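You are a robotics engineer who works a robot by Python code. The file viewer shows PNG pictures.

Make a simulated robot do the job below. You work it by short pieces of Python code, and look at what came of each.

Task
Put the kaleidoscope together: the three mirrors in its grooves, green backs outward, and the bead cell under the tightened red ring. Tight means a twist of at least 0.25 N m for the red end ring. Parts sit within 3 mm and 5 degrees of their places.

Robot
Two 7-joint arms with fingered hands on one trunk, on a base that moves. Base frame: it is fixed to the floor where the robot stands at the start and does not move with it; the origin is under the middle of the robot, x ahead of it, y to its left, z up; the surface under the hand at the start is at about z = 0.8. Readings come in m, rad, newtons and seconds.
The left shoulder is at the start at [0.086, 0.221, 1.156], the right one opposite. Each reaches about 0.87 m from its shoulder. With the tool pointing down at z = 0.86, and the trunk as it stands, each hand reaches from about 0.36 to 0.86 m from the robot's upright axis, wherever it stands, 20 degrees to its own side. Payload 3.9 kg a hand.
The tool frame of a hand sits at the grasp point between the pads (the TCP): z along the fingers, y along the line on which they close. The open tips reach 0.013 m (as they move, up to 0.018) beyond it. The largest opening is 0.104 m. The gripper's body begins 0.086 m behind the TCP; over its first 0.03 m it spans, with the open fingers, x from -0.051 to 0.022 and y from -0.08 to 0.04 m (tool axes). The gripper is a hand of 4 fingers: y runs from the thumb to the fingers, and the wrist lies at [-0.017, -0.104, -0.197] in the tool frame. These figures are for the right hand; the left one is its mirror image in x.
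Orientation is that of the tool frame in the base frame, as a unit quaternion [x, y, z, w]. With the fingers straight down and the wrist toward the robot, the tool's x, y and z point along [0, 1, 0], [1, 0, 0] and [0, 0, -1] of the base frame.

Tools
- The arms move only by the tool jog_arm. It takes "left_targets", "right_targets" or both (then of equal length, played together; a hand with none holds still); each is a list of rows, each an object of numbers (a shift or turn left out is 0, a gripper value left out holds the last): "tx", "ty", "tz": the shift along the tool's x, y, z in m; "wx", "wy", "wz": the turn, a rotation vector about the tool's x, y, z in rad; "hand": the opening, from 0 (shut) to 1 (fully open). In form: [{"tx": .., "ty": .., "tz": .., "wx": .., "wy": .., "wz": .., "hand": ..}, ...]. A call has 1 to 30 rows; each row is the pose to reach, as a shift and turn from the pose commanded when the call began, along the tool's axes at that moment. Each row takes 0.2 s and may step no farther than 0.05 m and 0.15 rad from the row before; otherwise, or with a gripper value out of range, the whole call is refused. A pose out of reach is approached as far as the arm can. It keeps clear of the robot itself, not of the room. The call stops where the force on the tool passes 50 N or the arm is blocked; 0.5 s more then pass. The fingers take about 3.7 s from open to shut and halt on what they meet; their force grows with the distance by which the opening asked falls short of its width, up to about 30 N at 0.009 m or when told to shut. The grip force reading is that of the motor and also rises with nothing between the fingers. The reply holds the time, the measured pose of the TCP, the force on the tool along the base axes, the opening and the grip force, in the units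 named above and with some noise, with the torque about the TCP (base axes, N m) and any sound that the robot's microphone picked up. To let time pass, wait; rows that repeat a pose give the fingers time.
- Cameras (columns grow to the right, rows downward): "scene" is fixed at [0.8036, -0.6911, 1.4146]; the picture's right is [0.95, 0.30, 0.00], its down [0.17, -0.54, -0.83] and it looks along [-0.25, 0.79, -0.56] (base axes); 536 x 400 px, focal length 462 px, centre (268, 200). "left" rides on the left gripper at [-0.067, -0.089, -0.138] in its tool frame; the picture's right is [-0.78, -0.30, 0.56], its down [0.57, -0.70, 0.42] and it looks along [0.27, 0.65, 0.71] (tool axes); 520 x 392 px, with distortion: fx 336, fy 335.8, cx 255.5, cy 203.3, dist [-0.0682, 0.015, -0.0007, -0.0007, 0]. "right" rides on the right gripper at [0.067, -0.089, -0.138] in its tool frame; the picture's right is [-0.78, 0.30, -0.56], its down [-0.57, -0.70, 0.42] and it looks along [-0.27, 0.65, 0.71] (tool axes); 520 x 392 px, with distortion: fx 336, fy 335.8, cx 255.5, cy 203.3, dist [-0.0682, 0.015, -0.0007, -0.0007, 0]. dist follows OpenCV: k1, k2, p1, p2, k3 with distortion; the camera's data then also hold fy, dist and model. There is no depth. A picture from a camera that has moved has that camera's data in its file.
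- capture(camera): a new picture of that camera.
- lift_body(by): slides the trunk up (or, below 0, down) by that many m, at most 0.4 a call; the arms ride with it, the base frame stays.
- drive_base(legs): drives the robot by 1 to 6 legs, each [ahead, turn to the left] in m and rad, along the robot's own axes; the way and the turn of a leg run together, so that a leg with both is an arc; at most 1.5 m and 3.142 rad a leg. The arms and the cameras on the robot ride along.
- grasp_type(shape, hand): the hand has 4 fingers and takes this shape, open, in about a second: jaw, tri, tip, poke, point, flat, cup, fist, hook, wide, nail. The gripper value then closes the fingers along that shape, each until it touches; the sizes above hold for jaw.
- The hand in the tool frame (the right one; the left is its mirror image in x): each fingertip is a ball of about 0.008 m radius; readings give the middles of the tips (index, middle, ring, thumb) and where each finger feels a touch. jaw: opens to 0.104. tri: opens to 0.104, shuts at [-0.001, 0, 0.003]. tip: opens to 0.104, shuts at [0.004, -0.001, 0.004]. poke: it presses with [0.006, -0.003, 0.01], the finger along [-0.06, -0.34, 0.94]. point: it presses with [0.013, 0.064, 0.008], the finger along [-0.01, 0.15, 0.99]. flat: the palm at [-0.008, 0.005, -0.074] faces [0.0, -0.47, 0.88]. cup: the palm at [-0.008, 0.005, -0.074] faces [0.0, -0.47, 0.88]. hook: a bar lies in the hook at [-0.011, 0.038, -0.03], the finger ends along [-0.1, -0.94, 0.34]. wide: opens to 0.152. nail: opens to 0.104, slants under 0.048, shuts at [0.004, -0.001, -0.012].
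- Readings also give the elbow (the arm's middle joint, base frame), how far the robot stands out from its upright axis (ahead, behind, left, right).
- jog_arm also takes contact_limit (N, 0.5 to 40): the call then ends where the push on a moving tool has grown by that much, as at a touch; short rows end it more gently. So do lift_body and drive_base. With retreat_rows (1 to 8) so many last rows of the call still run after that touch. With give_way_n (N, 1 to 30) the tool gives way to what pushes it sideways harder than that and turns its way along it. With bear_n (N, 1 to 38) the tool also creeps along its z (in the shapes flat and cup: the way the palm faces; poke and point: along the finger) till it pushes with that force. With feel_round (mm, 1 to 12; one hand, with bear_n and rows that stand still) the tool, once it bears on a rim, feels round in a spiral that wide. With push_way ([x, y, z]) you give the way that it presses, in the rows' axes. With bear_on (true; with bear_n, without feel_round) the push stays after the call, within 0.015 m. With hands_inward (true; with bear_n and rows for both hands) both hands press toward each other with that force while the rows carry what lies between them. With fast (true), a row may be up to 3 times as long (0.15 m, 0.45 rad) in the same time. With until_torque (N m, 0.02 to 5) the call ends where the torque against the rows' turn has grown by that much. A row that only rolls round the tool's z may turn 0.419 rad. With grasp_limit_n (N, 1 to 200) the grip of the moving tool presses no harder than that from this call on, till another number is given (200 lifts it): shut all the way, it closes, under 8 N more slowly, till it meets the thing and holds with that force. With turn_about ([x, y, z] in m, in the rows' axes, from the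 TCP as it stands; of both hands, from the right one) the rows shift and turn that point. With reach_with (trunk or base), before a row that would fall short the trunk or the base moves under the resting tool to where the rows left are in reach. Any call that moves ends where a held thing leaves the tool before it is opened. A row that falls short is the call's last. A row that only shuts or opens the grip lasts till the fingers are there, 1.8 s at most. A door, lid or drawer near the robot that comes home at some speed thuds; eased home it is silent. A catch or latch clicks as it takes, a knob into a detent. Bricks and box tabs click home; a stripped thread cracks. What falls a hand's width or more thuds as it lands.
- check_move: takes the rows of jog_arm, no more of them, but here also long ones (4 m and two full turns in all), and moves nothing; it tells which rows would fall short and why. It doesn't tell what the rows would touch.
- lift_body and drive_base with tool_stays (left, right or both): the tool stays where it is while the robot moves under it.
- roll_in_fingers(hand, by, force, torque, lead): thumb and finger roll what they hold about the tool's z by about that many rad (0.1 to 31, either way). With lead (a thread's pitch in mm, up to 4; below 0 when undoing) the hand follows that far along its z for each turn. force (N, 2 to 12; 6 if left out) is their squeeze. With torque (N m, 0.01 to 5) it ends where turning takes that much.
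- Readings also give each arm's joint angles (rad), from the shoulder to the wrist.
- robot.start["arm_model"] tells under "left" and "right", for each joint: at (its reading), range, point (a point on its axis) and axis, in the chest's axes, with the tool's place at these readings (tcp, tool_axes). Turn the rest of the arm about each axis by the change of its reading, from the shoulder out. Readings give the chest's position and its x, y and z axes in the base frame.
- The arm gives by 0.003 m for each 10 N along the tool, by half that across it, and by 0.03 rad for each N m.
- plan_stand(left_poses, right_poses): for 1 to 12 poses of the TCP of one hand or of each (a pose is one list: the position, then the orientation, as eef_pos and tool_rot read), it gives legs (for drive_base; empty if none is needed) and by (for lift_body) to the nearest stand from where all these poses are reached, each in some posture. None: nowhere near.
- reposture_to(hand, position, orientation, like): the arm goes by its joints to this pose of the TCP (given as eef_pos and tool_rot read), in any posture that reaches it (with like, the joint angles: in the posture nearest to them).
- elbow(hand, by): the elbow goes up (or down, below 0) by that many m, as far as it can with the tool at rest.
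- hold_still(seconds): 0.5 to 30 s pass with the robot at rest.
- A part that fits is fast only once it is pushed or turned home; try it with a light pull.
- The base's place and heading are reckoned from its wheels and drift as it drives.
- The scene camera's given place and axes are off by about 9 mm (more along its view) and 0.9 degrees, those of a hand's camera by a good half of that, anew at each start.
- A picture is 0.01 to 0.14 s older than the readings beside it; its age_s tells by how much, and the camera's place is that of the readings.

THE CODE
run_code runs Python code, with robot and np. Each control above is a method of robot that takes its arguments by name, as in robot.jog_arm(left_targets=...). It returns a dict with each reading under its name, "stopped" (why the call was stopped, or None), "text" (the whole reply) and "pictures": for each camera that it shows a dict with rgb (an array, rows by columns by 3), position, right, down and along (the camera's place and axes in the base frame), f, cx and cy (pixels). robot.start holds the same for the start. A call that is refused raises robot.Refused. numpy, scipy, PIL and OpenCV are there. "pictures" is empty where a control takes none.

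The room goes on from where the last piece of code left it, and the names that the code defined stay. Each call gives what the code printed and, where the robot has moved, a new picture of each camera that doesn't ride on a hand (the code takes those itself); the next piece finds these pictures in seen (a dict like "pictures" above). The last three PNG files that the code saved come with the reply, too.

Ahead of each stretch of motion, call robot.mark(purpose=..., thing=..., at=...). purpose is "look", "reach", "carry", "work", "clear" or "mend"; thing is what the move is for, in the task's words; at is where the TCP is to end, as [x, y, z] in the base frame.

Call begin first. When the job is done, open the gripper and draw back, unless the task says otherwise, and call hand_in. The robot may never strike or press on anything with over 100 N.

Request:
begin()

```text
The code runs in /workdir/runs/start0.
clock: 0.0
left_eef_pos: [0.5767, 0.1891, 1.1339]
left_tool_rot: [0.707, 0.707, 0.0, 0.0]
left_wrist_force: [0.8, -0.3, 0.0]
left_ft_torque: [-0.01, -0.01, 0.02]
left_opening: 0.1038
left_grasp_force: 0.1
left_shape: jaw
left_fingertips: [[-0.0122, 0.0592, 0.003], [0.0113, 0.06, 0.0039], [0.0348, 0.0598, 0.0003], [0.0002, -0.0602, 0.0014]]
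left_joint angles: [0.932, 0.714, -0.251, 2.026, 0.782, -2.011, 0.764]
left_elbow: [0.317, 0.3668, 1.0586]
right_eef_pos: [0.5295, -0.3337, 1.0998]
right_tool_rot: [0.708, 0.706, 0.0, -0.001]
right_wrist_force: [0.3, -0.3, -0.3]
right_ft_torque: [0.01, 0.01, 0.0]
right_opening: 0.1036
right_grasp_force: 0.0
right_shape: jaw
right_fingertips: [[0.0112, 0.0591, 0.0028], [-0.0111, 0.0606, 0.0038], [-0.0351, 0.0592, 0.0003], [-0.0006, -0.0595, 0.0011]]
right_joint angles: [0.801, 1.913, -0.538, 2.215, 1.566, -1.086, 0.768]
right_elbow: [0.1066, -0.4928, 1.2554]
trunk travel left (down, up): [-0.601, 0.339]
robot x, y, heading: [-0.0019, -0.0001, -0.002]
stands out: [0.654, 0.235, 0.442, 0.571]
chest position: [-0.001, -0.0003, 1.1477]
chest axes: [[1.0, 0.0, -0.0002], [0.0, 1.0, 0.0001], [0.0002, -0.0001, 1.0]]
at 0 s; pictures: scene
```

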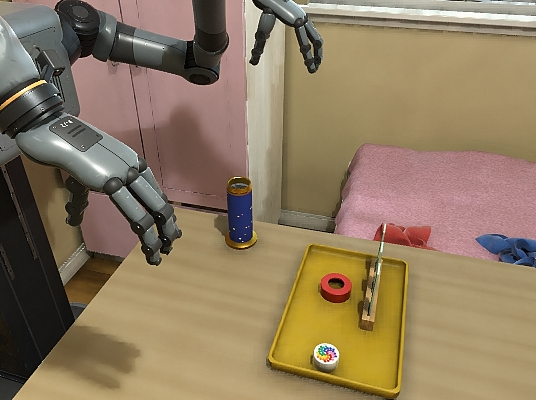

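```python
from PIL import Image
import cv2, json
print(robot.start.keys())
print(robot.start['arm_model'])
P={}
for c in ['scene','left','right']:
    r=robot.capture(camera=c)
    p=r['pictures'][c]; P[c]=p
    print(c,{k:v for k,v in p.items() if k!='rgb'})
    im=Image.fromarray(np.array(p['rgb'],dtype=np.uint8))
    im.resize((im.width*2,im.height*2),Image.LANCZOS).save(f'{c}0.png')
```

```text
dict_keys(['stopped', 'text', 'clock', 'left_eef_pos', 'left_tool_rot', 'left_wrist_force', 'left_ft_torque', 'left_opening', 'left_grasp_force', 'left_shape', 'left_fingertips', 'left_joint angles', 'left_elbow', 'right_eef_pos', 'right_tool_rot', 'right_wrist_force', 'right_ft_torque', 'right_opening', 'right_grasp_force', 'right_shape', 'right_fingertips', 'right_joint angles', 'right_elbow', 'trunk travel left (down, up)', 'robot x, y, heading', 'stands out', 'chest position', 'chest axes', 'pictures', 'arm_model'])
{'left': {'at': [0.9327, 0.71401, -0.2522, 2.02703, 0.78208, -2.0101, 0.76515], 'range': [[-1.15192, 2.96706], [-0.40143, 2.56563], [-2.56563, 2.56563], [0.03491, 2.51327], [-2.86234, 2.86234], [-2.00713, 2.00713], [-3.00197, 3.00197]], 'point': [[0.0698, 0.1536, 0.0001], [0.0863, 0.2207, 0.008], [0.1501, 0.268, -0.0269], [0.3185, 0.3656, -0.0898], [0.3759, 0.3062, -0.0126], [0.4716, 0.2054, 0.1828], [0.5047, 0.2054, 0.1389]], 'axis': [[0.0001, -0.9554, -0.2955], [0.5956, -0.2373, 0.7674], [-0.7354, -0.5455, 0.402], [0.1644, -0.7192, -0.6751], [-0.2662, 0.6266, -0.7325], [-0.5527, -0.7218, -0.4166], [-0.6016, -0.0004, 0.7988]], 'slides': [False, False, False, False, False, False, False], 'tcp': [0.576, 0.1886, -0.0137], 'tool_axes': [[-0.0008, 1.0, -0.0001], [1.0, 0.0008, -0.0003], [-0.0003, -0.0001, -1.0]]}, 'right': {'at': [0.80146, 1.91253, -0.53774, 2.21412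, 1.56539, -1.08507, 0.76794], 'range': [[-1.15192, 2.96706], [-0.40143, 2.56563], [-2.56563, 2.56563], [0.03491, 2.51327], [-2.86234, 2.86234], [-2.00713, 2.00713], [-3.00197, 3.00197]], 'point': [[0.0698, -0.1535, 0.0001], [0.0846, -0.2211, 0.0061], [0.082, -0.3032, 0.0341], [0.1046, -0.493, 0.1071], [0.2073, -0.4477, 0.1205], [0.4245, -0.35, 0.1487], [0.4576, -0.35, 0.1048]], 'axis': [[-0.0001, -0.9553, 0.2956], [-0.6956, -0.2123, -0.6863], [-0.03, -0.9459, 0.323], [-0.2602, 0.3194, 0.9112], [0.7901, 0.6128, 0.0108], [0.5535, -0.721, 0.4168], [0.6016, 0.0001, -0.7988]], 'slides': [False, False, False, False, False, False, False], 'tcp': [0.529, -0.3331, -0.0478], 'tool_axes': [[0.0019, 1.0, 0.0016], [1.0, -0.0019, -0.0003], [-0.0003, 0.0016, -1.0]]}}
scene {'position': array([ 0.8036, -0.6911,  1.4146]), 'right': array([0.953, 0.303, 0.   ]), 'down': array([ 0.1701, -0.5351, -0.8275]), 'along': array([-0.2507,  0.7886, -0.5615]), 'f': 462.5, 'cx': 268.0, 'cy': 200.0, 'age_s': 0.039}
left {'position': array([0.4868, 0.121 , 1.2724]), 'right': array([-0.2955, -0.7759, -0.5572]), 'down': array([-0.7022,  0.572 , -0.424 ]), 'along': array([ 0.6477,  0.266 , -0.7139]), 'f': 336.0, 'cx': 255.5, 'cy': 203.3, 'fy': 335.8, 'dist': array([-0.0682,  0.015 , -0.0007, -0.0007,  0.    ]), 'model': 'radial', 'age_s': 0.026}
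right {'position': array([ 0.4401, -0.2647,  1.2382]), 'right': array([ 0.2973, -0.7769,  0.555 ]), 'down': array([-0.7027, -0.5716, -0.4236]), 'along': array([ 0.6464, -0.2641, -0.7158]), 'f': 336.0, 'cx': 255.5, 'cy': 203.3, 'fy': 335.8, 'dist': array([-0.0682,  0.015 , -0.0007, -0.0007,  0.    ]), 'model': 'radial', 'age_s': 0.018}
at 0 s; pictures: scene0.png, left0.png, right0.png
```

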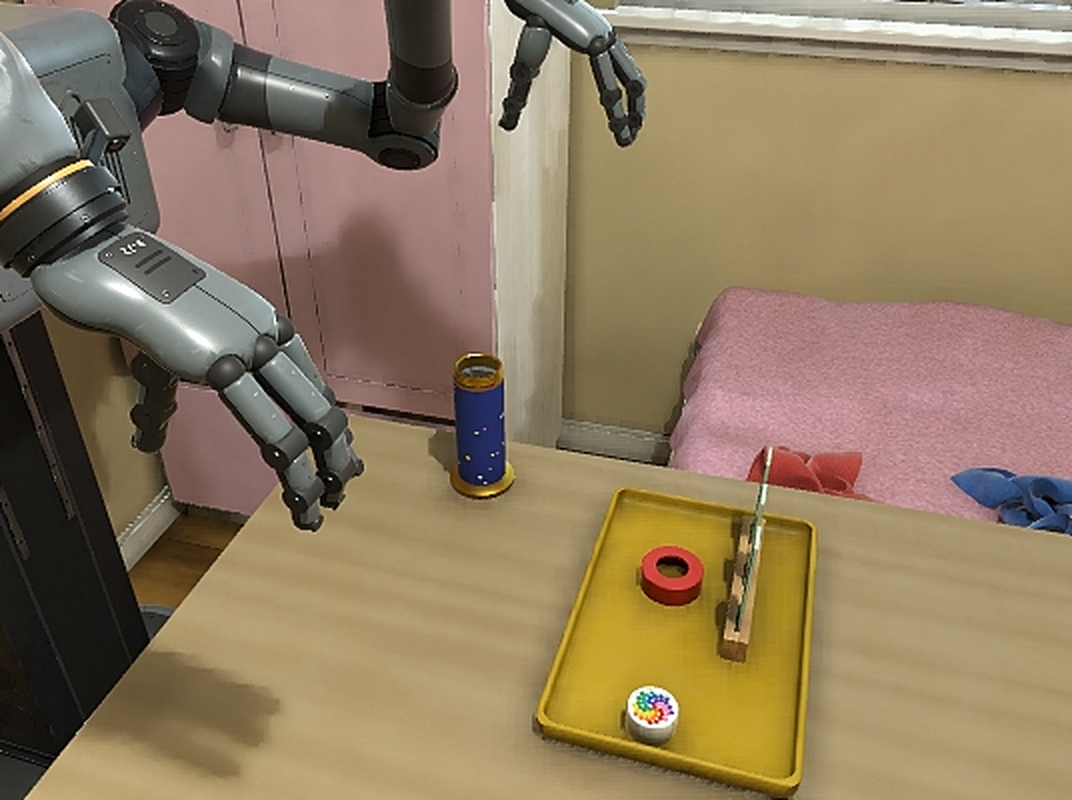

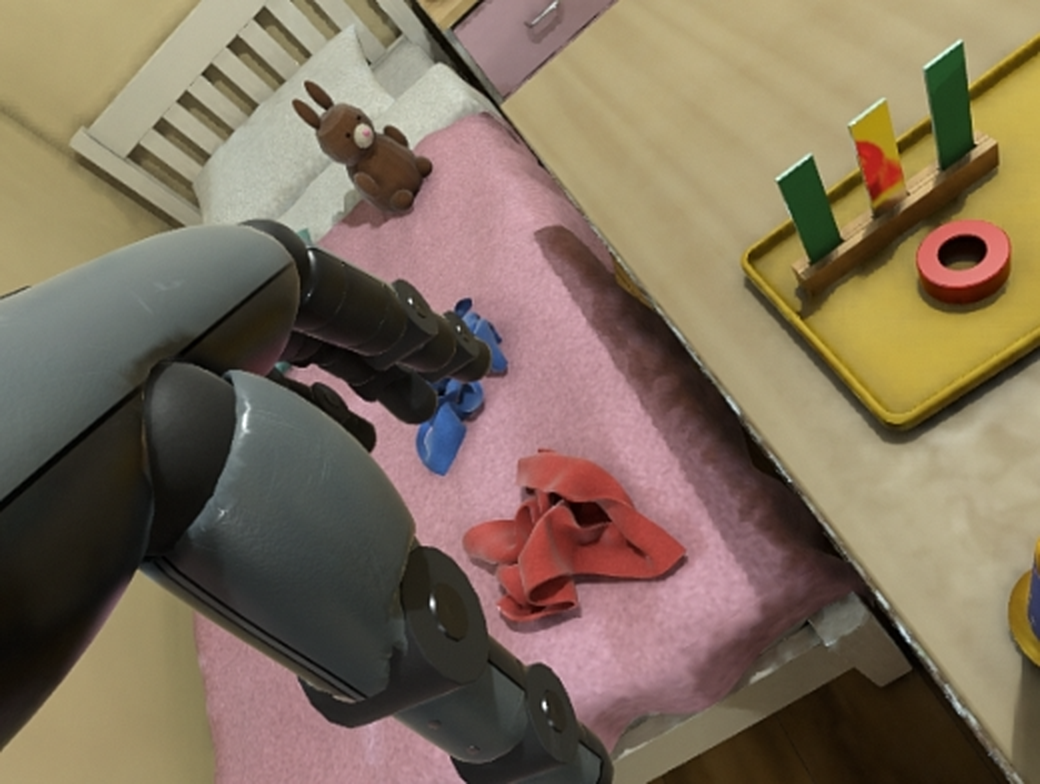

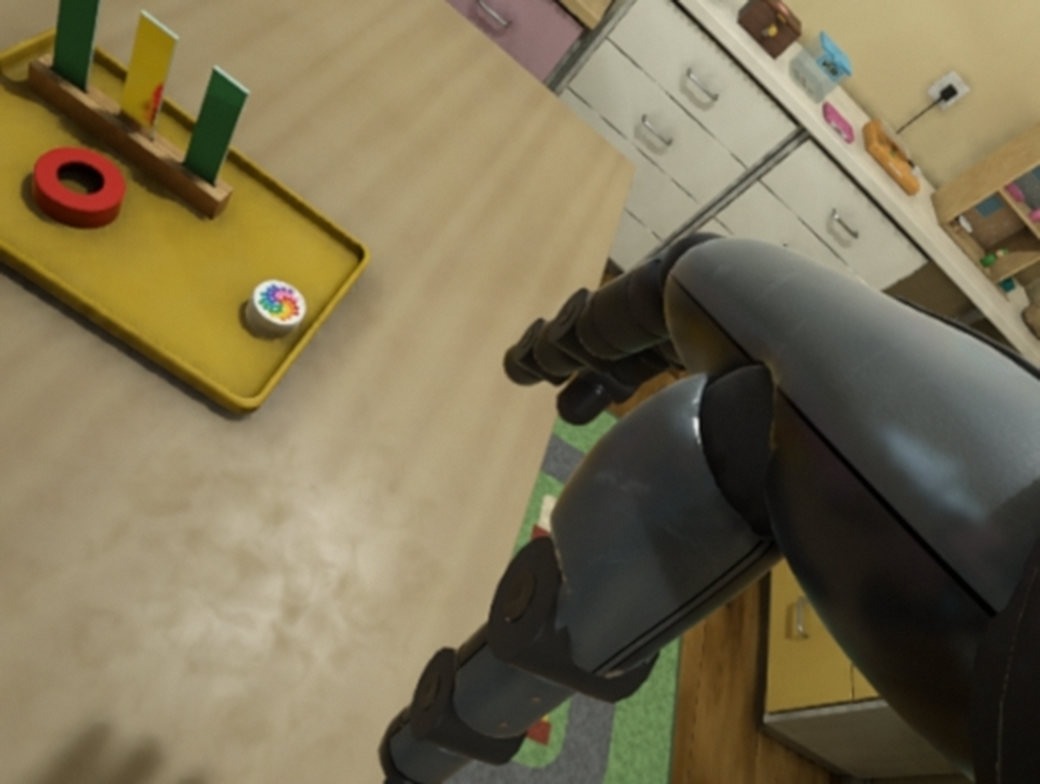

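```python
from scipy.spatial.transform import Rotation as Rot
from scipy.optimize import least_squares
from PIL import ImageDraw
def crop(p,box,s,name,grid=True,step=10):
    rgb=p['rgb'] if isinstance(p,dict) else p
    im=Image.fromarray(np.array(rgb).astype(np.uint8)).crop(box)
    im=im.resize((im.width*s,im.height*s),Image.BICUBIC)
    if grid:
        d=ImageDraw.Draw(im)
        for x in range((box[0]//step+1)*step,box[2],step):
            X=(x-box[0]+0.5)*s; d.line([(X,0),(X,8)],fill=(255,255,255)); d.text((X+2,8),str(x),fill=(255,255,255))
        for y in range((box[1]//step+1)*step,box[3],step):
            Y=(y-box[1]+0.5)*s; d.line([(0,Y),(8,Y)],fill=(255,255,255)); d.text((10,Y-4),str(y),fill=(255,255,255))
    im.save(name); return im
def avg(cam,n=8):
    ps=[robot.capture(camera=cam)['pictures'][cam] for i in range(n)]
    p=dict(ps[-1]); p['rgb']=np.mean([np.array(q['rgb'],float) for q in ps],0)
    for k in ['position','right','down','along']:
        p[k]=np.mean([q[k] for q in ps],0)
    return p
def Kof(p):
    return np.array([[p['f'],0,p['cx']],[0,p.get('fy',p['f']),p['cy']],[0,0,1.]]), np.array(p.get('dist',np.zeros(5)),float)
def Rof(p):
    R=np.array([p['right'],p['down'],p['along']]).T
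    u,s,vt=np.linalg.svd(R); return u@vt
def ray(p,uv):
    K,d=Kof(p)
    n=cv2.undistortPoints(np.array([[uv]],float),K,d)[0,0]
    v=Rof(p)@np.array([n[0],n[1],1]); return np.array(p['position']),v/np.linalg.norm(v)
def proj(p,X):
    K,d=Kof(p); X=np.atleast_2d(X).astype(float)
    Xc=(X-p['position'])@Rof(p)
    return cv2.projectPoints(Xc,np.zeros(3),np.zeros(3),K,d)[0][:,0]
def onz(p,uv,z):
    o,v=ray(p,uv); return o+v*(z-o[2])/v[2]
def tri(*obs):
    A=np.zeros((3,3));b=np.zeros(3)
    rs=[ray(p,uv) for p,uv in obs]
    for o,v in rs:
        M=np.eye(3)-np.outer(v,v);A+=M;b+=M@o
    X=np.linalg.solve(A,b)
    return X,[round(float(np.linalg.norm(np.cross(X-o,v)))*1000,1) for o,v in rs]
np.set_printoptions(precision=4,suppress=True)
S0=avg('scene');L0=avg('left');R0=avg('right')
crop(S0,(210,165,275,260),10,'a.png')
crop(L0,(360,10,520,170),6,'b.png')
crop(R0,(0,0,190,190),5,'c.png')
print(robot.capture(camera='scene')['clock'])
```

```text
Traceback (most recent call last):
  File "code2", line 49, in <module>
    print(robot.capture(camera='scene')['clock'])
          ~~~~~~~~~~~~~~~~~~~~~~~~~~~~~^^^^^^^^^
KeyError: 'clock'
at 0 s; pictures: a.png, b.png, c.png
```

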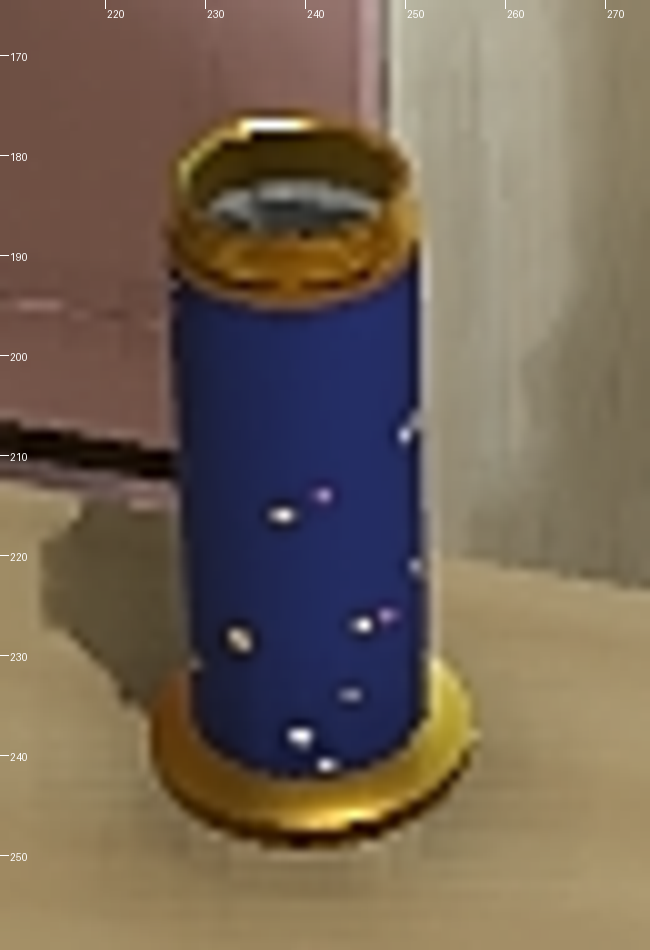

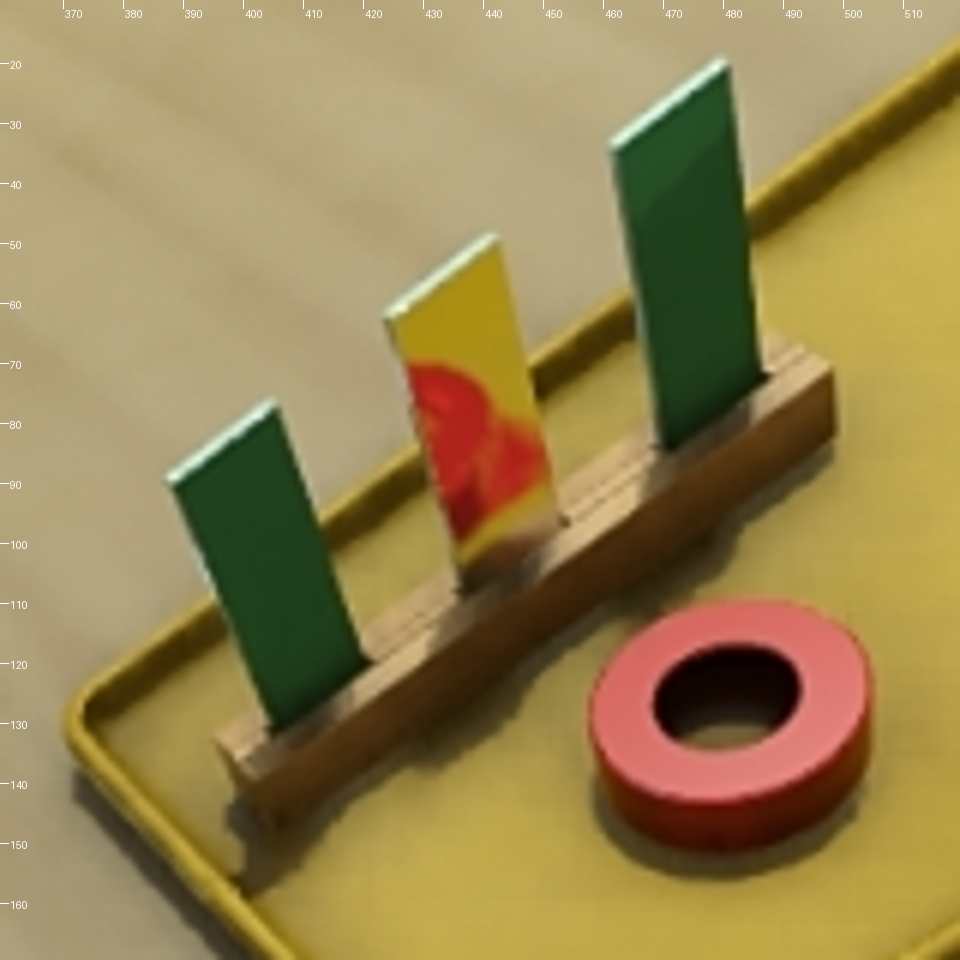

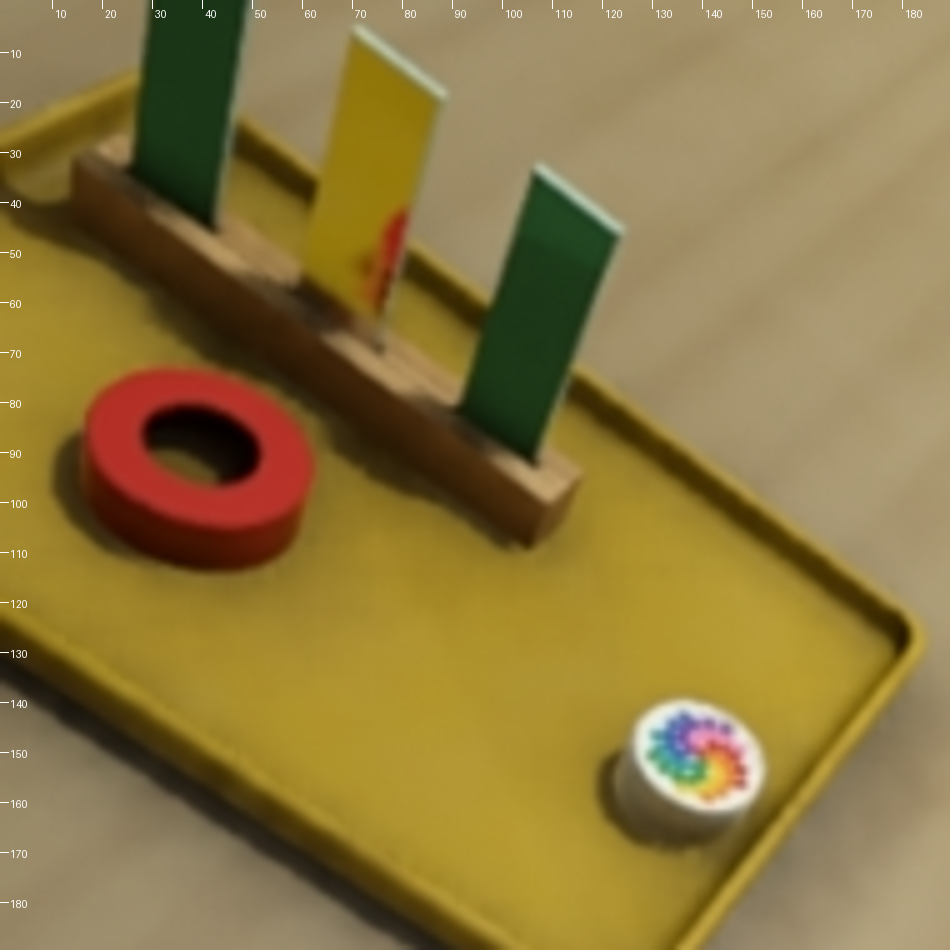

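```python
crop(S0,(300,215,420,385),6,'a.png')
print('M2 L',tri((L0,(423.7,62.3)),(R0,(70.2,5.2))))
print('M2 R',tri((L0,(442,48.7)),(R0,(88.7,18.7))))
print('M3 L',tri((L0,(461.2,33.7)),(R0,(106.7,32.8))))
print('M3 R',tri((L0,(480.3,19.5)),(R0,(124.3,46))))
print('M3 bL',tri((L0,(470,85)),(R0,(91.7,81))))
print('M3 bR',tri((L0,(486.5,72)),(R0,(106.7,92))))
print('M1 bL',tri((L0,(405.2,131.5)),(R0,(26,33.5))))
print('M1 bR',tri((L0,(420.2,120)),(R0,(42.5,45))))
print('ring',tri((L0,(481,126)),(R0,(39.6,89)),(S0,(336,283))))
print('ring',tri((L0,(481,126)),(R0,(39.6,89))))
print('cell',tri((R0,(139.3,150.6)),(S0,(326.2,353))))
print('rack corner',tri((L0,(498,71)),(R0,(109,100))),tri((L0,(498.8,82.5)),(R0,(105.6,109))))
for z in [.795,.8,.805]:
    print('tube base',onz(S0,(240.7,237.5),z))
```

```text
M2 L (array([ 0.8255, -0.0417,  0.9169]), [6.0, 6.0])
M2 R (array([ 0.8256, -0.069 ,  0.9174]), [5.5, 5.5])
M3 L (array([ 0.8249, -0.0971,  0.9183]), [5.9, 5.9])
M3 R (array([ 0.8248, -0.1243,  0.9187]), [5.6, 5.6])
M3 bL (array([ 0.8233, -0.0972,  0.8239]), [4.6, 4.6])
M3 bR (array([ 0.8224, -0.1243,  0.8262]), [5.3, 5.3])
M1 bL (array([0.8243, 0.0141, 0.8216]), [4.8, 4.8])
M1 bR (array([ 0.8244, -0.013 ,  0.8229]), [5.0, 5.0])
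ring (array([ 0.7473, -0.0658,  0.8235]), [12.3, 1.6, 13.6])
ring (array([ 0.7567, -0.0621,  0.8205]), [4.7, 4.7])
cell (array([ 0.7547, -0.2227,  0.8235]), [8.0, 8.0])
rack corner (array([ 0.813 , -0.135 ,  0.8248]), [5.2, 5.2]) (array([ 0.8128, -0.1348,  0.8019]), [4.4, 4.4])
tube base [0.5146 0.0258 0.795 ]
tube base [0.5169 0.02   0.8   ]
tube base [0.5193 0.0143 0.805 ]
at 0 s; pictures: a.png
```

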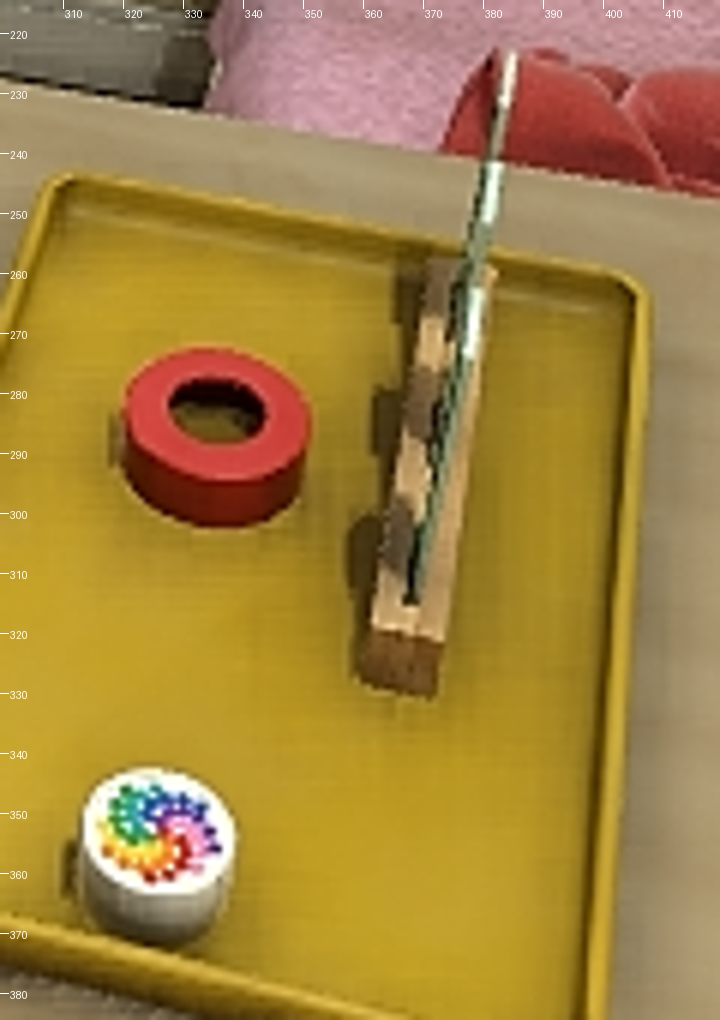

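```python
for uv in [(15,398),(135,247),(180,208),(535,267)]:
    print(uv,onz(S0,uv,0.8))
for uv in [(252,52),(505,390)]: print('L',onz(L0,uv,0.8))
for z in [.92,.93,.94]: print(z,onz(S0,(238.6,182.3),z))
def Rdown(yaw):
    return Rot.from_euler('z',yaw,degrees=True).as_matrix()@np.array([[0,1,0],[1,0,0],[0,0,-1.]])
def quat(R): return list(Rot.from_matrix(R).as_quat())
def pose_of(r,h): return np.array(r[h+'_eef_pos']),Rot.from_quat(r[h+'_tool_rot']).as_matrix()
cmd={h:pose_of(robot.start,h) for h in ['left','right']}
def row(h,p,R,hand=None,base=None):
    p0,R0_=base if base is not None else cmd[h]
    t=R0_.T@(np.array(p)-p0); w=Rot.from_matrix(R0_.T@R).as_rotvec()
    d=dict(tx=float(t[0]),ty=float(t[1]),tz=float(t[2]),wx=float(w[0]),wy=float(w[1]),wz=float(w[2]))
    if hand is not None: d['hand']=float(hand)
    return d
print(robot.start['left_eef_pos'],robot.start['left_tool_rot'])
for y in [0,-0.055,-0.11]:
    r=robot.check_move(right_targets=[row('right',[0.825,y,0.98],Rdown(0)),row('right',[0.825,y,0.91],Rdown(0))])
    print(y,r['text'])
for yaw in [-90,-60,-30,0,30,60,90,120,150]:
    r=robot.check_move(right_targets=[row('right',[0.517,0.02,1.06],Rdown(yaw)),row('right',[0.517,0.02,0.94],Rdown(yaw))])
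    print(yaw,r['text'])
```

```text
(15, 398) [ 0.3343 -0.4268  0.8   ]
(135, 247) [ 0.3205 -0.0751  0.8   ]
(180, 208) [0.3456 0.0792 0.8   ]
(535, 267) [1.0959 0.1081 0.8   ]
L [1.3783 0.133  0.8   ]
L [0.4877 0.1186 0.8   ]
0.92 [0.5069 0.0462 0.92  ]
0.93 [0.5129 0.0313 0.93  ]
0.94 [0.5189 0.0164 0.94  ]
[0.5767, 0.1891, 1.1339] [0.707, 0.707, 0.0, 0.0]
0 right hand would fall short: row 1, 2 (row 1: the arm is stretched; short by 0.021 m and 0.0 rad; no clear posture reaches the last pose from here; it does with the base 0.1 m ahead and 0.0 to the left; it does with the tool turned by [0.0, -0.524, 0.0] rad about the base axes; with reach_with the robot looks for a place from which the rows are in reach)
right fingertips at the last pose, as now bent (base frame): [[0.883, 0.013, 0.908], [0.885, -0.01, 0.907], [0.884, -0.034, 0.911], [0.765, 0.001, 0.91]]
-0.055 right hand would fall short: row 1, 2 (row 1: the arm is stretched; short by 0.005 m and 0.0 rad; no clear posture reaches the last pose from here; it does with the base 0.1 m ahead and 0.0 to the left; it does with the tool turned by [0.367, -0.367, 0.0] rad about the base axes; with reach_with the robot looks for a place from which the rows are in reach)
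right fingertips at the last pose, as now bent (base frame): [[0.884, -0.042, 0.908], [0.885, -0.065, 0.907], [0.884, -0.089, 0.911], [0.765, -0.054, 0.91]]
-0.11 every row is in reach
right fingertips at the last pose, as now bent (base frame): [[0.884, -0.097, 0.908], [0.885, -0.12, 0.907], [0.884, -0.144, 0.911], [0.765, -0.109, 0.91]]
-90 right hand would fall short: row 1, 2 (row 1: the arm would meet the other arm; short by 0.044 m and 0.192 rad; another posture of the arm reaches the last pose; with reach_with the robot looks for a place from which the rows are in reach)
right fingertips at the last pose, as now bent (base frame): [[0.529, -0.038, 0.938], [0.506, -0.039, 0.936], [0.482, -0.038, 0.94], [0.516, 0.081, 0.94]]
-60 right hand would fall short: row 1 (row 1: the arm would meet the other arm; short by 0.023 m and 0.07 rad; another posture of the arm reaches the last pose; with reach_with the robot looks for a place from which the rows are in reach)
right fingertips at the last pose, as now bent (base frame): [[0.556, -0.025, 0.938], [0.537, -0.037, 0.937], [0.516, -0.048, 0.94], [0.486, 0.072, 0.939]]
-30 every row is in reach
right fingertips at the last pose, as now bent (base frame): [[0.574, 0.001, 0.938], [0.563, -0.019, 0.937], [0.55, -0.039, 0.941], [0.464, 0.05, 0.939]]
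0 every row is in reach
right fingertips at the last pose, as now bent (base frame): [[0.575, 0.033, 0.938], [0.576, 0.01, 0.937], [0.575, -0.014, 0.941], [0.456, 0.02, 0.939]]
30 every row is in reach
right fingertips at the last pose, as now bent (base frame): [[0.562, 0.06, 0.938], [0.574, 0.041, 0.937], [0.585, 0.02, 0.941], [0.465, -0.01, 0.939]]
60 every row is in reach
right fingertips at the last pose, as now bent (base frame): [[0.536, 0.078, 0.938], [0.556, 0.067, 0.937], [0.576, 0.054, 0.941], [0.487, -0.031, 0.939]]
90 every row is in reach
right fingertips at the last pose, as now bent (base frame): [[0.504, 0.08, 0.938], [0.527, 0.081, 0.937], [0.551, 0.08, 0.941], [0.517, -0.039, 0.94]]
120 every row is in reach
right fingertips at the last pose, as now bent (base frame): [[0.477, 0.066, 0.937], [0.496, 0.078, 0.937], [0.517, 0.089, 0.941], [0.547, -0.031, 0.94]]
150 every row is in reach
right fingertips at the last pose, as now bent (base frame): [[0.459, 0.04, 0.937], [0.47, 0.06, 0.936], [0.483, 0.08, 0.94], [0.568, -0.009, 0.94]]
at 0 s; pictures: scene
```

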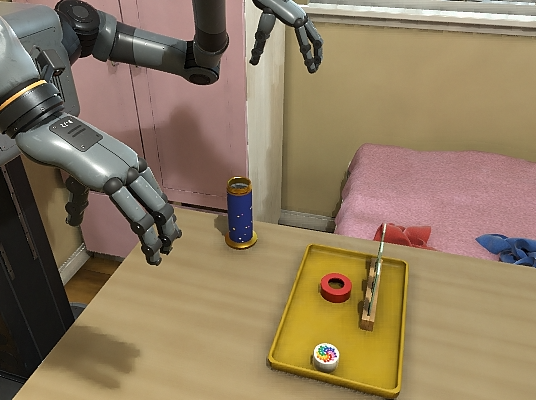

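```python
for z in [0.15,0.25,0.35]: print(z,onz(S0,(86,305),z))
crop(S0,(0,180,180,400),4,'a.png',step=20)
def Rside(az,tilt):
    # left hand: fingers along azimuth az (deg), tilted down by tilt, tool x downward
    a=np.radians(az);t=np.radians(tilt)
    z=np.array([np.cos(a)*np.cos(t),np.sin(a)*np.cos(t),-np.sin(t)])
    y=np.array([-np.sin(a),np.cos(a),0]); x=np.cross(y,z)
    return np.array([x,y,z]).T
print(Rside(-90,0))
rp=[[0.827,0,0.95]+quat(Rdown(0)),[0.827,0,0.90]+quat(Rdown(0)),[0.765,-0.22,0.82]+quat(Rdown(0)),[0.76,-0.06,0.815]+quat(Rdown(0))]+[[0.517,0.02,z]+quat(Rdown(y)) for z in [0.94,1.06] for y in [-20,40,100]]
lp=[[0.517,0.02,0.865]+quat(Rside(-60,10))]
r=robot.plan_stand(left_poses=lp,right_poses=rp); print(r)
dx=0.05
for az in [-30,-45,-60,-75,-90]:
  for tilt in [0,15]:
    R=Rside(az,tilt);p=np.array([0.517-dx,0.02,0.865])
    r=robot.check_move(left_targets=[row('left',p-0.1*R[:,2]+[0,0,0.05],R),row('left',p,R)])
    print(az,tilt,r['text'].split('\n')[0])
for y in [0]:
    r=robot.check_move(right_targets=[row('right',[0.83-dx,y,0.98],Rdown(0)),row('right',[0.83-dx,y,0.90],Rdown(0))])
    print(y,r['text'])
for yaw in [-45,-30,0,30,60,90,120]:
    r=robot.check_move(right_targets=[row('right',[0.517-dx,0.02,1.06],Rdown(yaw)),row('right',[0.517-dx,0.02,0.94],Rdown(yaw))])
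    print(yaw,r['text'].split('\n')[0])
```

```text
0.15 [-0.1872  0.2335  0.15  ]
0.25 [-0.1089  0.1604  0.25  ]
0.35 [-0.0305  0.0873  0.35  ]
[[ 0.  1.  0.]
 [ 0.  0. -1.]
 [-1.  0. -0.]]
{'stopped': None, 'text': 'legs: [[0.0, 0.524]]\nby: 0.0', 'legs': [[0.0, 0.524]], 'by': 0.0, 'pictures': {}}
-30 0 left hand would fall short: row 1, 2 (row 1: the arm would meet the robot's body; short by 0.193 m and 1.1 rad; another posture of the arm reaches the last pose; with reach_with the robot looks for a place from which the rows are in reach)
-30 15 left hand would fall short: row 1, 2 (row 1: the arm would meet the robot's body; short by 0.164 m and 0.89 rad; another posture of the arm reaches the last pose; with reach_with the robot looks for a place from which the rows are in reach)
-45 0 left hand would fall short: row 1, 2 (row 1: the arm would meet the robot's body; short by 0.174 m and 0.995 rad; another posture of the arm reaches the last pose; with reach_with the robot looks for a place from which the rows are in reach)
-45 15 left hand would fall short: row 1, 2 (row 1: the arm would meet the robot's body; short by 0.15 m and 0.803 rad; another posture of the arm reaches the last pose; with reach_with the robot looks for a place from which the rows are in reach)
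-60 0 left hand would fall short: row 1, 2 (row 1: the arm would meet the robot's body; short by 0.145 m and 0.838 rad; another posture of the arm reaches the last pose; with reach_with the robot looks for a place from which the rows are in reach)
-60 15 left hand would fall short: row 1, 2 (row 1: the arm would meet the robot's body; short by 0.125 m and 0.663 rad; another posture of the arm reaches the last pose; with reach_with the robot looks for a place from which the rows are in reach)
-75 0 every row is in reach
-75 15 left hand would fall short: row 1, 2 (row 1: the arm would meet the robot's body; short by 0.08 m and 0.436 rad; another posture of the arm reaches the last pose; with reach_with the robot looks for a place from which the rows are in reach)
-90 0 every row is in reach
-90 15 every row is in reach
0 every row is in reach
right fingertips at the last pose, as now bent (base frame): [[0.838, 0.013, 0.898], [0.84, -0.01, 0.897], [0.839, -0.034, 0.901], [0.72, 0.001, 0.9]]
-45 every row is in reach
-30 every row is in reach
0 every row is in reach
30 every row is in reach
60 every row is in reach
90 every row is in reach
120 every row is in reach
at 0 s; pictures: scene, a.png
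```

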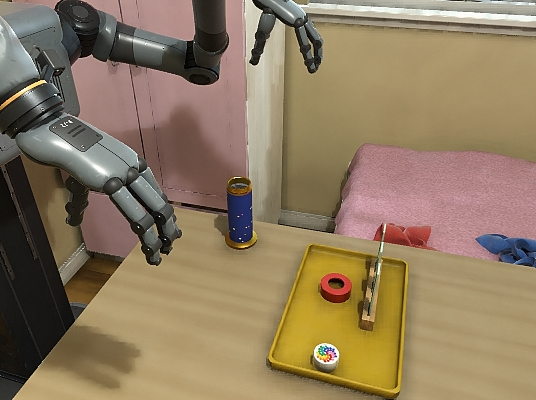

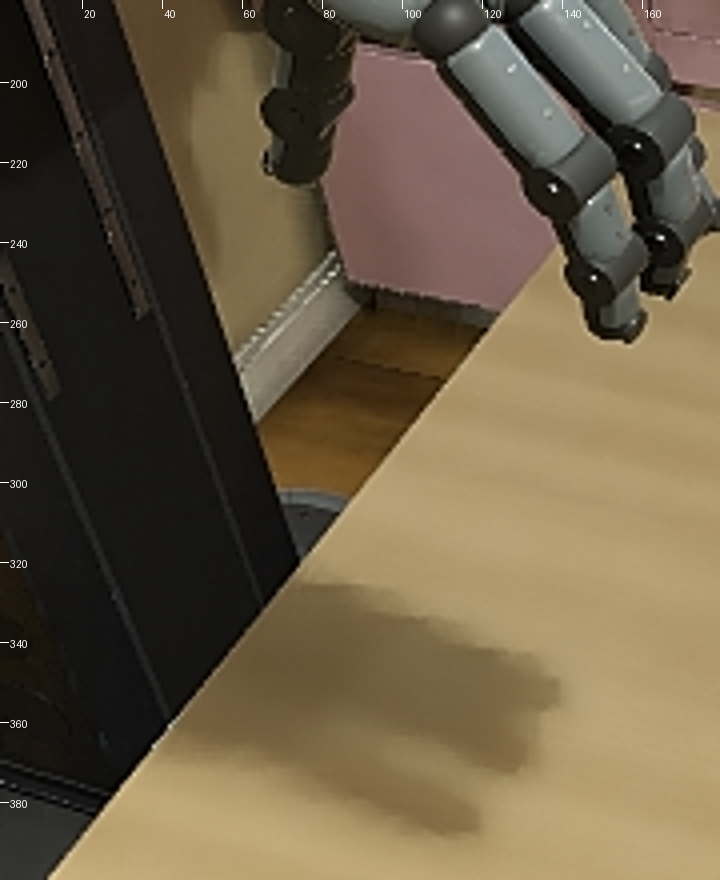

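```python
from scipy.spatial.transform import Slerp
def Rz(a): return Rot.from_euler('z',a).as_matrix()
def virt(a,p,R): return Rz(-a)@np.array(p),Rz(-a)@R
for a in [0.2,0.26,0.32]:
    print('turn',a)
    r=robot.check_move(right_targets=[row('right',*virt(a,[0.84,0.005,0.98],Rdown(0))),row('right',*virt(a,[0.84,0.005,0.90],Rdown(0))),row('right',*virt(a,[0.77,-0.06,0.81],Rdown(0)))])
    print(r['text'].split('\n')[0])
    for az in [-60,-75,-90]:
        R=Rside(az,0);p=np.array([0.517,0.02,0.87])
        r=robot.check_move(left_targets=[row('left',[0.55,0.03,1.02],Rdown(-75)),row('left',*virt(a,p-0.08*R[:,2]+[0,0,0.02],R)),row('left',*virt(a,p,R))])
        print(az,r['text'].split('\n')[0])
# nominal camera mounts in tool frame
mount={}
for h,p in [('left',L0),('right',R0)]:
    t,R=pose_of(robot.start,h)
    mount[h]=(R.T@(p['position']-t),R.T@Rof(p))
    print(h,mount[h])
def vcam(h,t,R):
    p=dict(L0); p['position']=np.array(t)+R@mount[h][0]; Rc=R@mount[h][1]
    p['right'],p['down'],p['along']=Rc.T; return p
for t,y in [([0.55,0.03,1.02],-75),([0.56,0.03,1.0],-75),([0.56,0.05,1.02],-75),([0.57,0.08,1.05],-60)]:
    c=vcam('left',t,Rdown(y)); d=np.array([0.517,0.02,0.935])-c['position']
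    print(t,y,proj(c,[[0.517,0.02,0.935],[0.517,0.02,0.8],[0.825,-0.055,0.9],[0.757,-0.06,0.82]]),np.degrees(np.arctan2(np.hypot(*d[:2]),-d[2])),np.linalg.norm(d))
```

```text
turn 0.2
every row is in reach
-60 every row is in reach
-75 every row is in reach
-90 every row is in reach
turn 0.26
every row is in reach
-60 every row is in reach
-75 every row is in reach
-90 every row is in reach
turn 0.32
every row is in reach
-60 every row is in reach
-75 every row is in reach
-90 every row is in reach
left (array([-0.0681, -0.0899, -0.1385]), array([[-0.776 ,  0.572 ,  0.266 ],
       [-0.2955, -0.7022,  0.6477],
       [ 0.5573,  0.424 ,  0.7139]]))
right (array([ 0.0689, -0.0898, -0.1382]), array([[-0.7752, -0.5742, -0.2633],
       [ 0.2987, -0.7005,  0.6481],
       [-0.5566,  0.4238,  0.7146]]))
[0.55, 0.03, 1.02] -75 [[360.0457 276.4351]
 [404.5    312.1674]
 [123.2911 294.4084]
 [204.6872 292.3296]] 23.4685254647688 0.24365542463731024
[0.56, 0.03, 1.0] -75 [[364.7779 263.5697]
 [410.3992 305.6312]
 [115.0083 288.5876]
 [200.3177 286.8352]] 24.23897558200051 0.22317486044957643
[0.56, 0.05, 1.02] -75 [[366.4483 245.6598]
 [408.2303 289.9644]
 [130.1043 277.6688]
 [210.1001 276.5661]] 26.076211897427463 0.24882818274697935
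[0.57, 0.08, 1.05] -60 [[403.3158 231.9848]
 [432.2449 277.5394]
 [179.064  213.1735]
 [249.5732 225.8963]] 24.51838790236495 0.2786240497090447
at 0 s; pictures: scene
```

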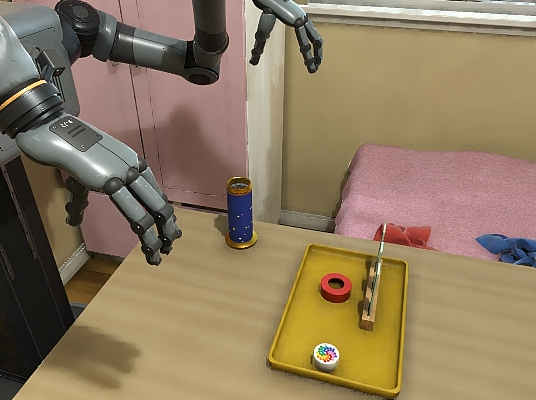

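```python
last={'r':robot.start}
opening={'left':1.0,'right':1.0}
def path(h,wps,v=0.04,w=0.13,n=None,smooth=0.25):
    # flowing path from the commanded pose through waypoints [(p,R),...]
    ps=[cmd[h][0]]+[np.array(p,float) for p,R in wps]; Rs=Rot.from_matrix([cmd[h][1]]+[R for p,R in wps])
    d=[max(np.linalg.norm(ps[i+1]-ps[i])/v,(Rs[i].inv()*Rs[i+1]).magnitude()/w,1e-3) for i in range(len(wps))]
    s=np.r_[0,np.cumsum(d)]; T=s[-1]
    if n is None: n=int(np.ceil(T+(1.5 if T>1 else 0)))
    sp=np.ones(n)
    if n>=4: sp[0]=0.55; sp[-1]=0.35; sp[-2]=0.75
    elif n>1: sp[-1]=0.5
    u=np.minimum(np.cumsum(sp)/sp.sum()*T,T)
    sl=Slerp(s,Rs); ps=np.array(ps)
    Pn=np.array([[np.interp(x,s,ps[:,k]) for k in range(3)] for x in u])
    if len(wps)>1 and n>3 and smooth:
        Q=np.vstack([ps[0],Pn]); Pn[:-1]=(1-2*smooth)*Q[1:-1]+smooth*(Q[:-2]+Q[2:])
    return [(Pn[i],sl(u[i]).as_matrix()) for i in range(n)]
def report(r,hs):
    print('t',r.get('clock'),'stopped:',r['stopped'])
    for h in hs:
        p,R=pose_of(r,h)
        print(h,'pos',p,'err mm',np.round((p-cmd[h][0])*1000,1),'rot err deg',np.round(np.degrees(Rot.from_matrix(R@cmd[h][1].T).as_rotvec()),2),'F',r[h+'_wrist_force'],'T',r[h+'_ft_torque'],'open',r[h+'_opening'],'grip',r[h+'_grasp_force'])
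    known=set(robot.start.keys())
    for k in r:
        if k not in known: print('  ',k,':',r[k])
def play(paths,hands={},check=True,**kw):
    args={}
    for h,pl in paths.items():
        hv=hands.get(h)
        if hv is None or np.isscalar(hv): hv=[hv]*len(pl)
        args[h+'_targets']=[row(h,p,R,hv[i]) for i,(p,R) in enumerate(pl)]
    if check:
        c=robot.check_move(**args)
        if 'fall short' in c['text']: print('NOT MOVED',c['text']); raise RuntimeError('reach')
    r=robot.jog_arm(**args,**kw); last['r']=r
    for h,pl in paths.items(): cmd[h]=(np.array(pl[-1][0]),pl[-1][1])
    report(r,paths.keys())
    if r['stopped'] or 'bear_n' in kw or 'give_way_n' in kw:
        for h in paths: cmd[h]=pose_of(r,h)
    return r
def show(p,name,s=2):
    return crop(p,(0,0,p['rgb'].shape[1],p['rgb'].shape[0]),s,name,step=50)
robot.mark(purpose='reach',thing='kaleidoscope tube',at=[0.565,0.06,1.03])
r=play({'left':path('left',[([0.565,0.06,1.03],Rdown(-55))])})
print(r['text'])
L1=avg('left');S1=avg('scene')
show(L1,'a.png')
u=proj(L1,[0.517,0.02,0.935])[0].astype(int)
crop(L1,(u[0]-55,u[1]-55,u[0]+55,u[1]+55),9,'b.png')
```

```text
t 2.2 stopped: None
left pos [0.5633 0.0574 1.0304] err mm [-1.7 -2.6  0.4] rot err deg [0.11 0.03 0.02] F [-0.5, -0.3, -0.5] T [0.0, 0.01, 0.01] open 0.1038 grip 0.1
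   left joints allow a turn about the tool's z of : [2.967, -3.316]
clock: 2.2
left_eef_pos: [0.5633, 0.0574, 1.0304]
left_tool_rot: [0.954, 0.301, 0.0, -0.001]
left_wrist_force: [-0.5, -0.3, -0.5]
left_ft_torque: [0.0, 0.01, 0.01]
left_opening: 0.1038
left_grasp_force: 0.1
left_shape: jaw
left_fingertips: [[-0.0122, 0.0592, 0.003], [0.0113, 0.06, 0.0039], [0.0348, 0.0598, 0.0003], [0.0002, -0.0602, 0.0014]]
left_joint angles: [0.867, 0.712, -0.464, 1.984, 1.189, -1.529, 0.117]
left_elbow: [0.3096, 0.3655, 1.0391]
right_eef_pos: [0.5297, -0.334, 1.0996]
right_tool_rot: [0.708, 0.706, 0.0, -0.001]
right_wrist_force: [0.1, -0.5, 0.3]
right_ft_torque: [0.04, 0.0, -0.02]
right_opening: 0.1036
right_grasp_force: 0.0
right_shape: jaw
right_fingertips: [[0.0112, 0.0591, 0.0028], [-0.0111, 0.0606, 0.0038], [-0.0351, 0.0592, 0.0003], [-0.0006, -0.0595, 0.0011]]
right_joint angles: [0.801, 1.911, -0.538, 2.213, 1.564, -1.086, 0.768]
right_elbow: [0.1066, -0.4928, 1.2554]
left joints allow a turn about the tool's z of: [2.967, -3.316]
trunk travel left (down, up): [-0.601, 0.339]
robot x, y, heading: [-0.0019, -0.0001, -0.002]
stands out: [0.641, 0.235, 0.442, 0.571]
chest position: [-0.001, -0.0004, 1.1477]
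chest axes: [[1.0, 0.0, -0.0002], [0.0, 1.0, 0.0002], [0.0002, -0.0002, 1.0]]
at 2 s; pictures: scene, a.png, b.png
```

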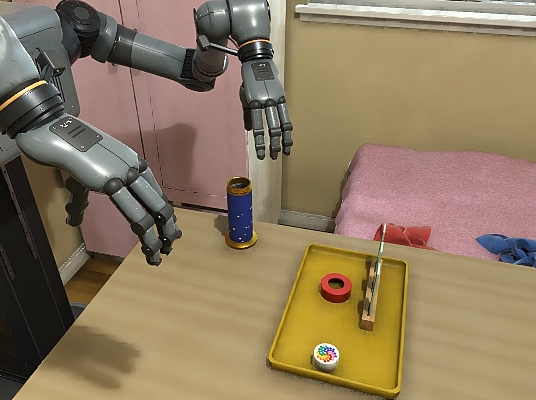

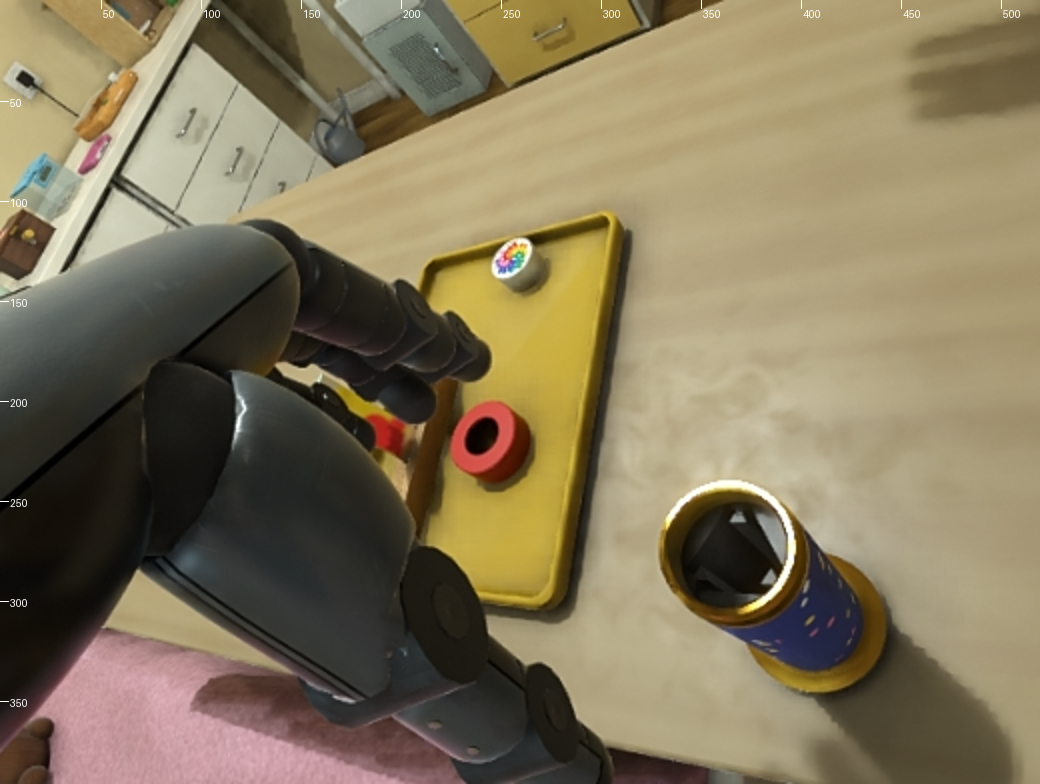

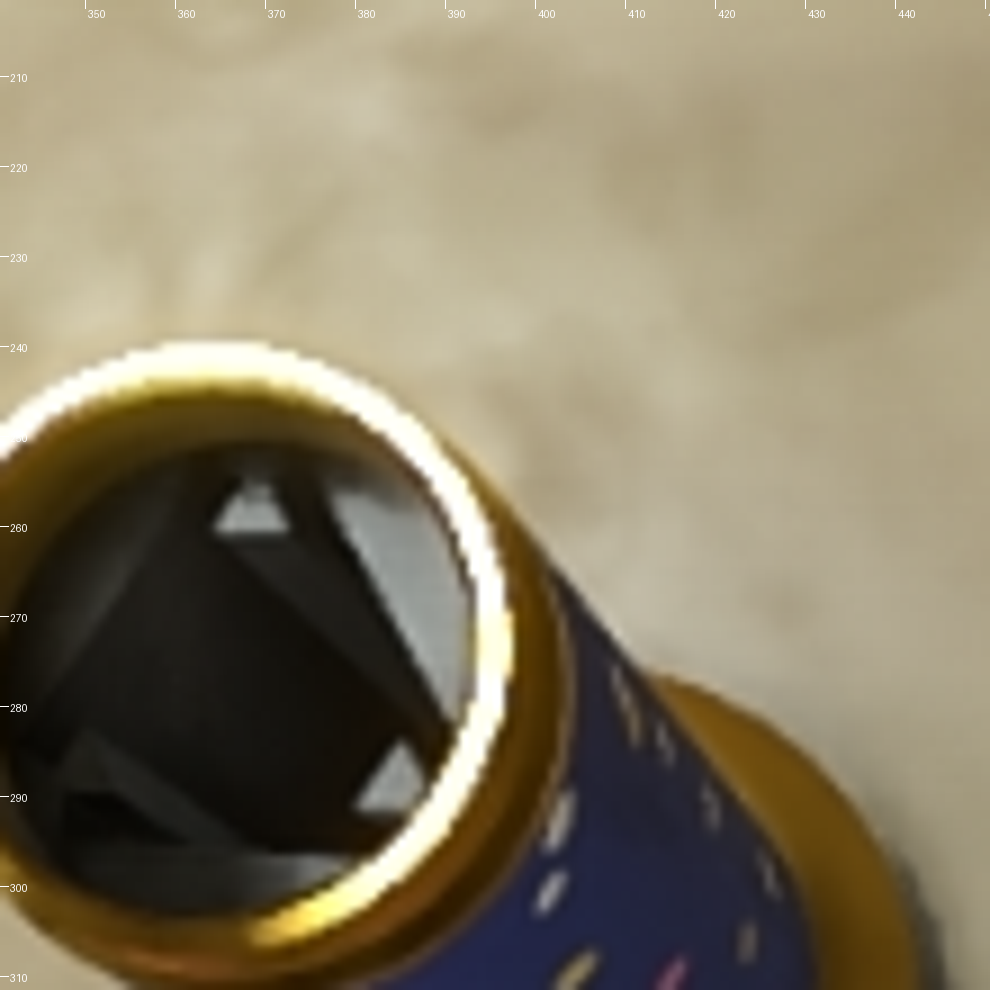

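```python
L1=avg('left',20)
def gam(p,g=0.5):
    q=dict(p); q['rgb']=255*(np.clip(p['rgb'],0,255)/255)**g; return q
crop(gam(L1),(322,232,452,352),8,'a.png')
crop(L1,(195,95,325,315),5,'b.png')
crop(S1,(240,90,305,170),12,'c.png')
print(tri((L1,(364,273)),(S0,(238.6,182.3))))
print(tri((L1,(241,218)),(L0,(481,126))),tri((L1,(241,218)),(R0,(39.6,89))))
```

```text
(array([0.5268, 0.0279, 0.9381]), [11.9, 11.9])
(array([ 0.7544, -0.0609,  0.8331]), [2.2, 2.2]) (array([ 0.7515, -0.0644,  0.8285]), [5.3, 5.3])
at 2 s; pictures: a.png, b.png, c.png
```

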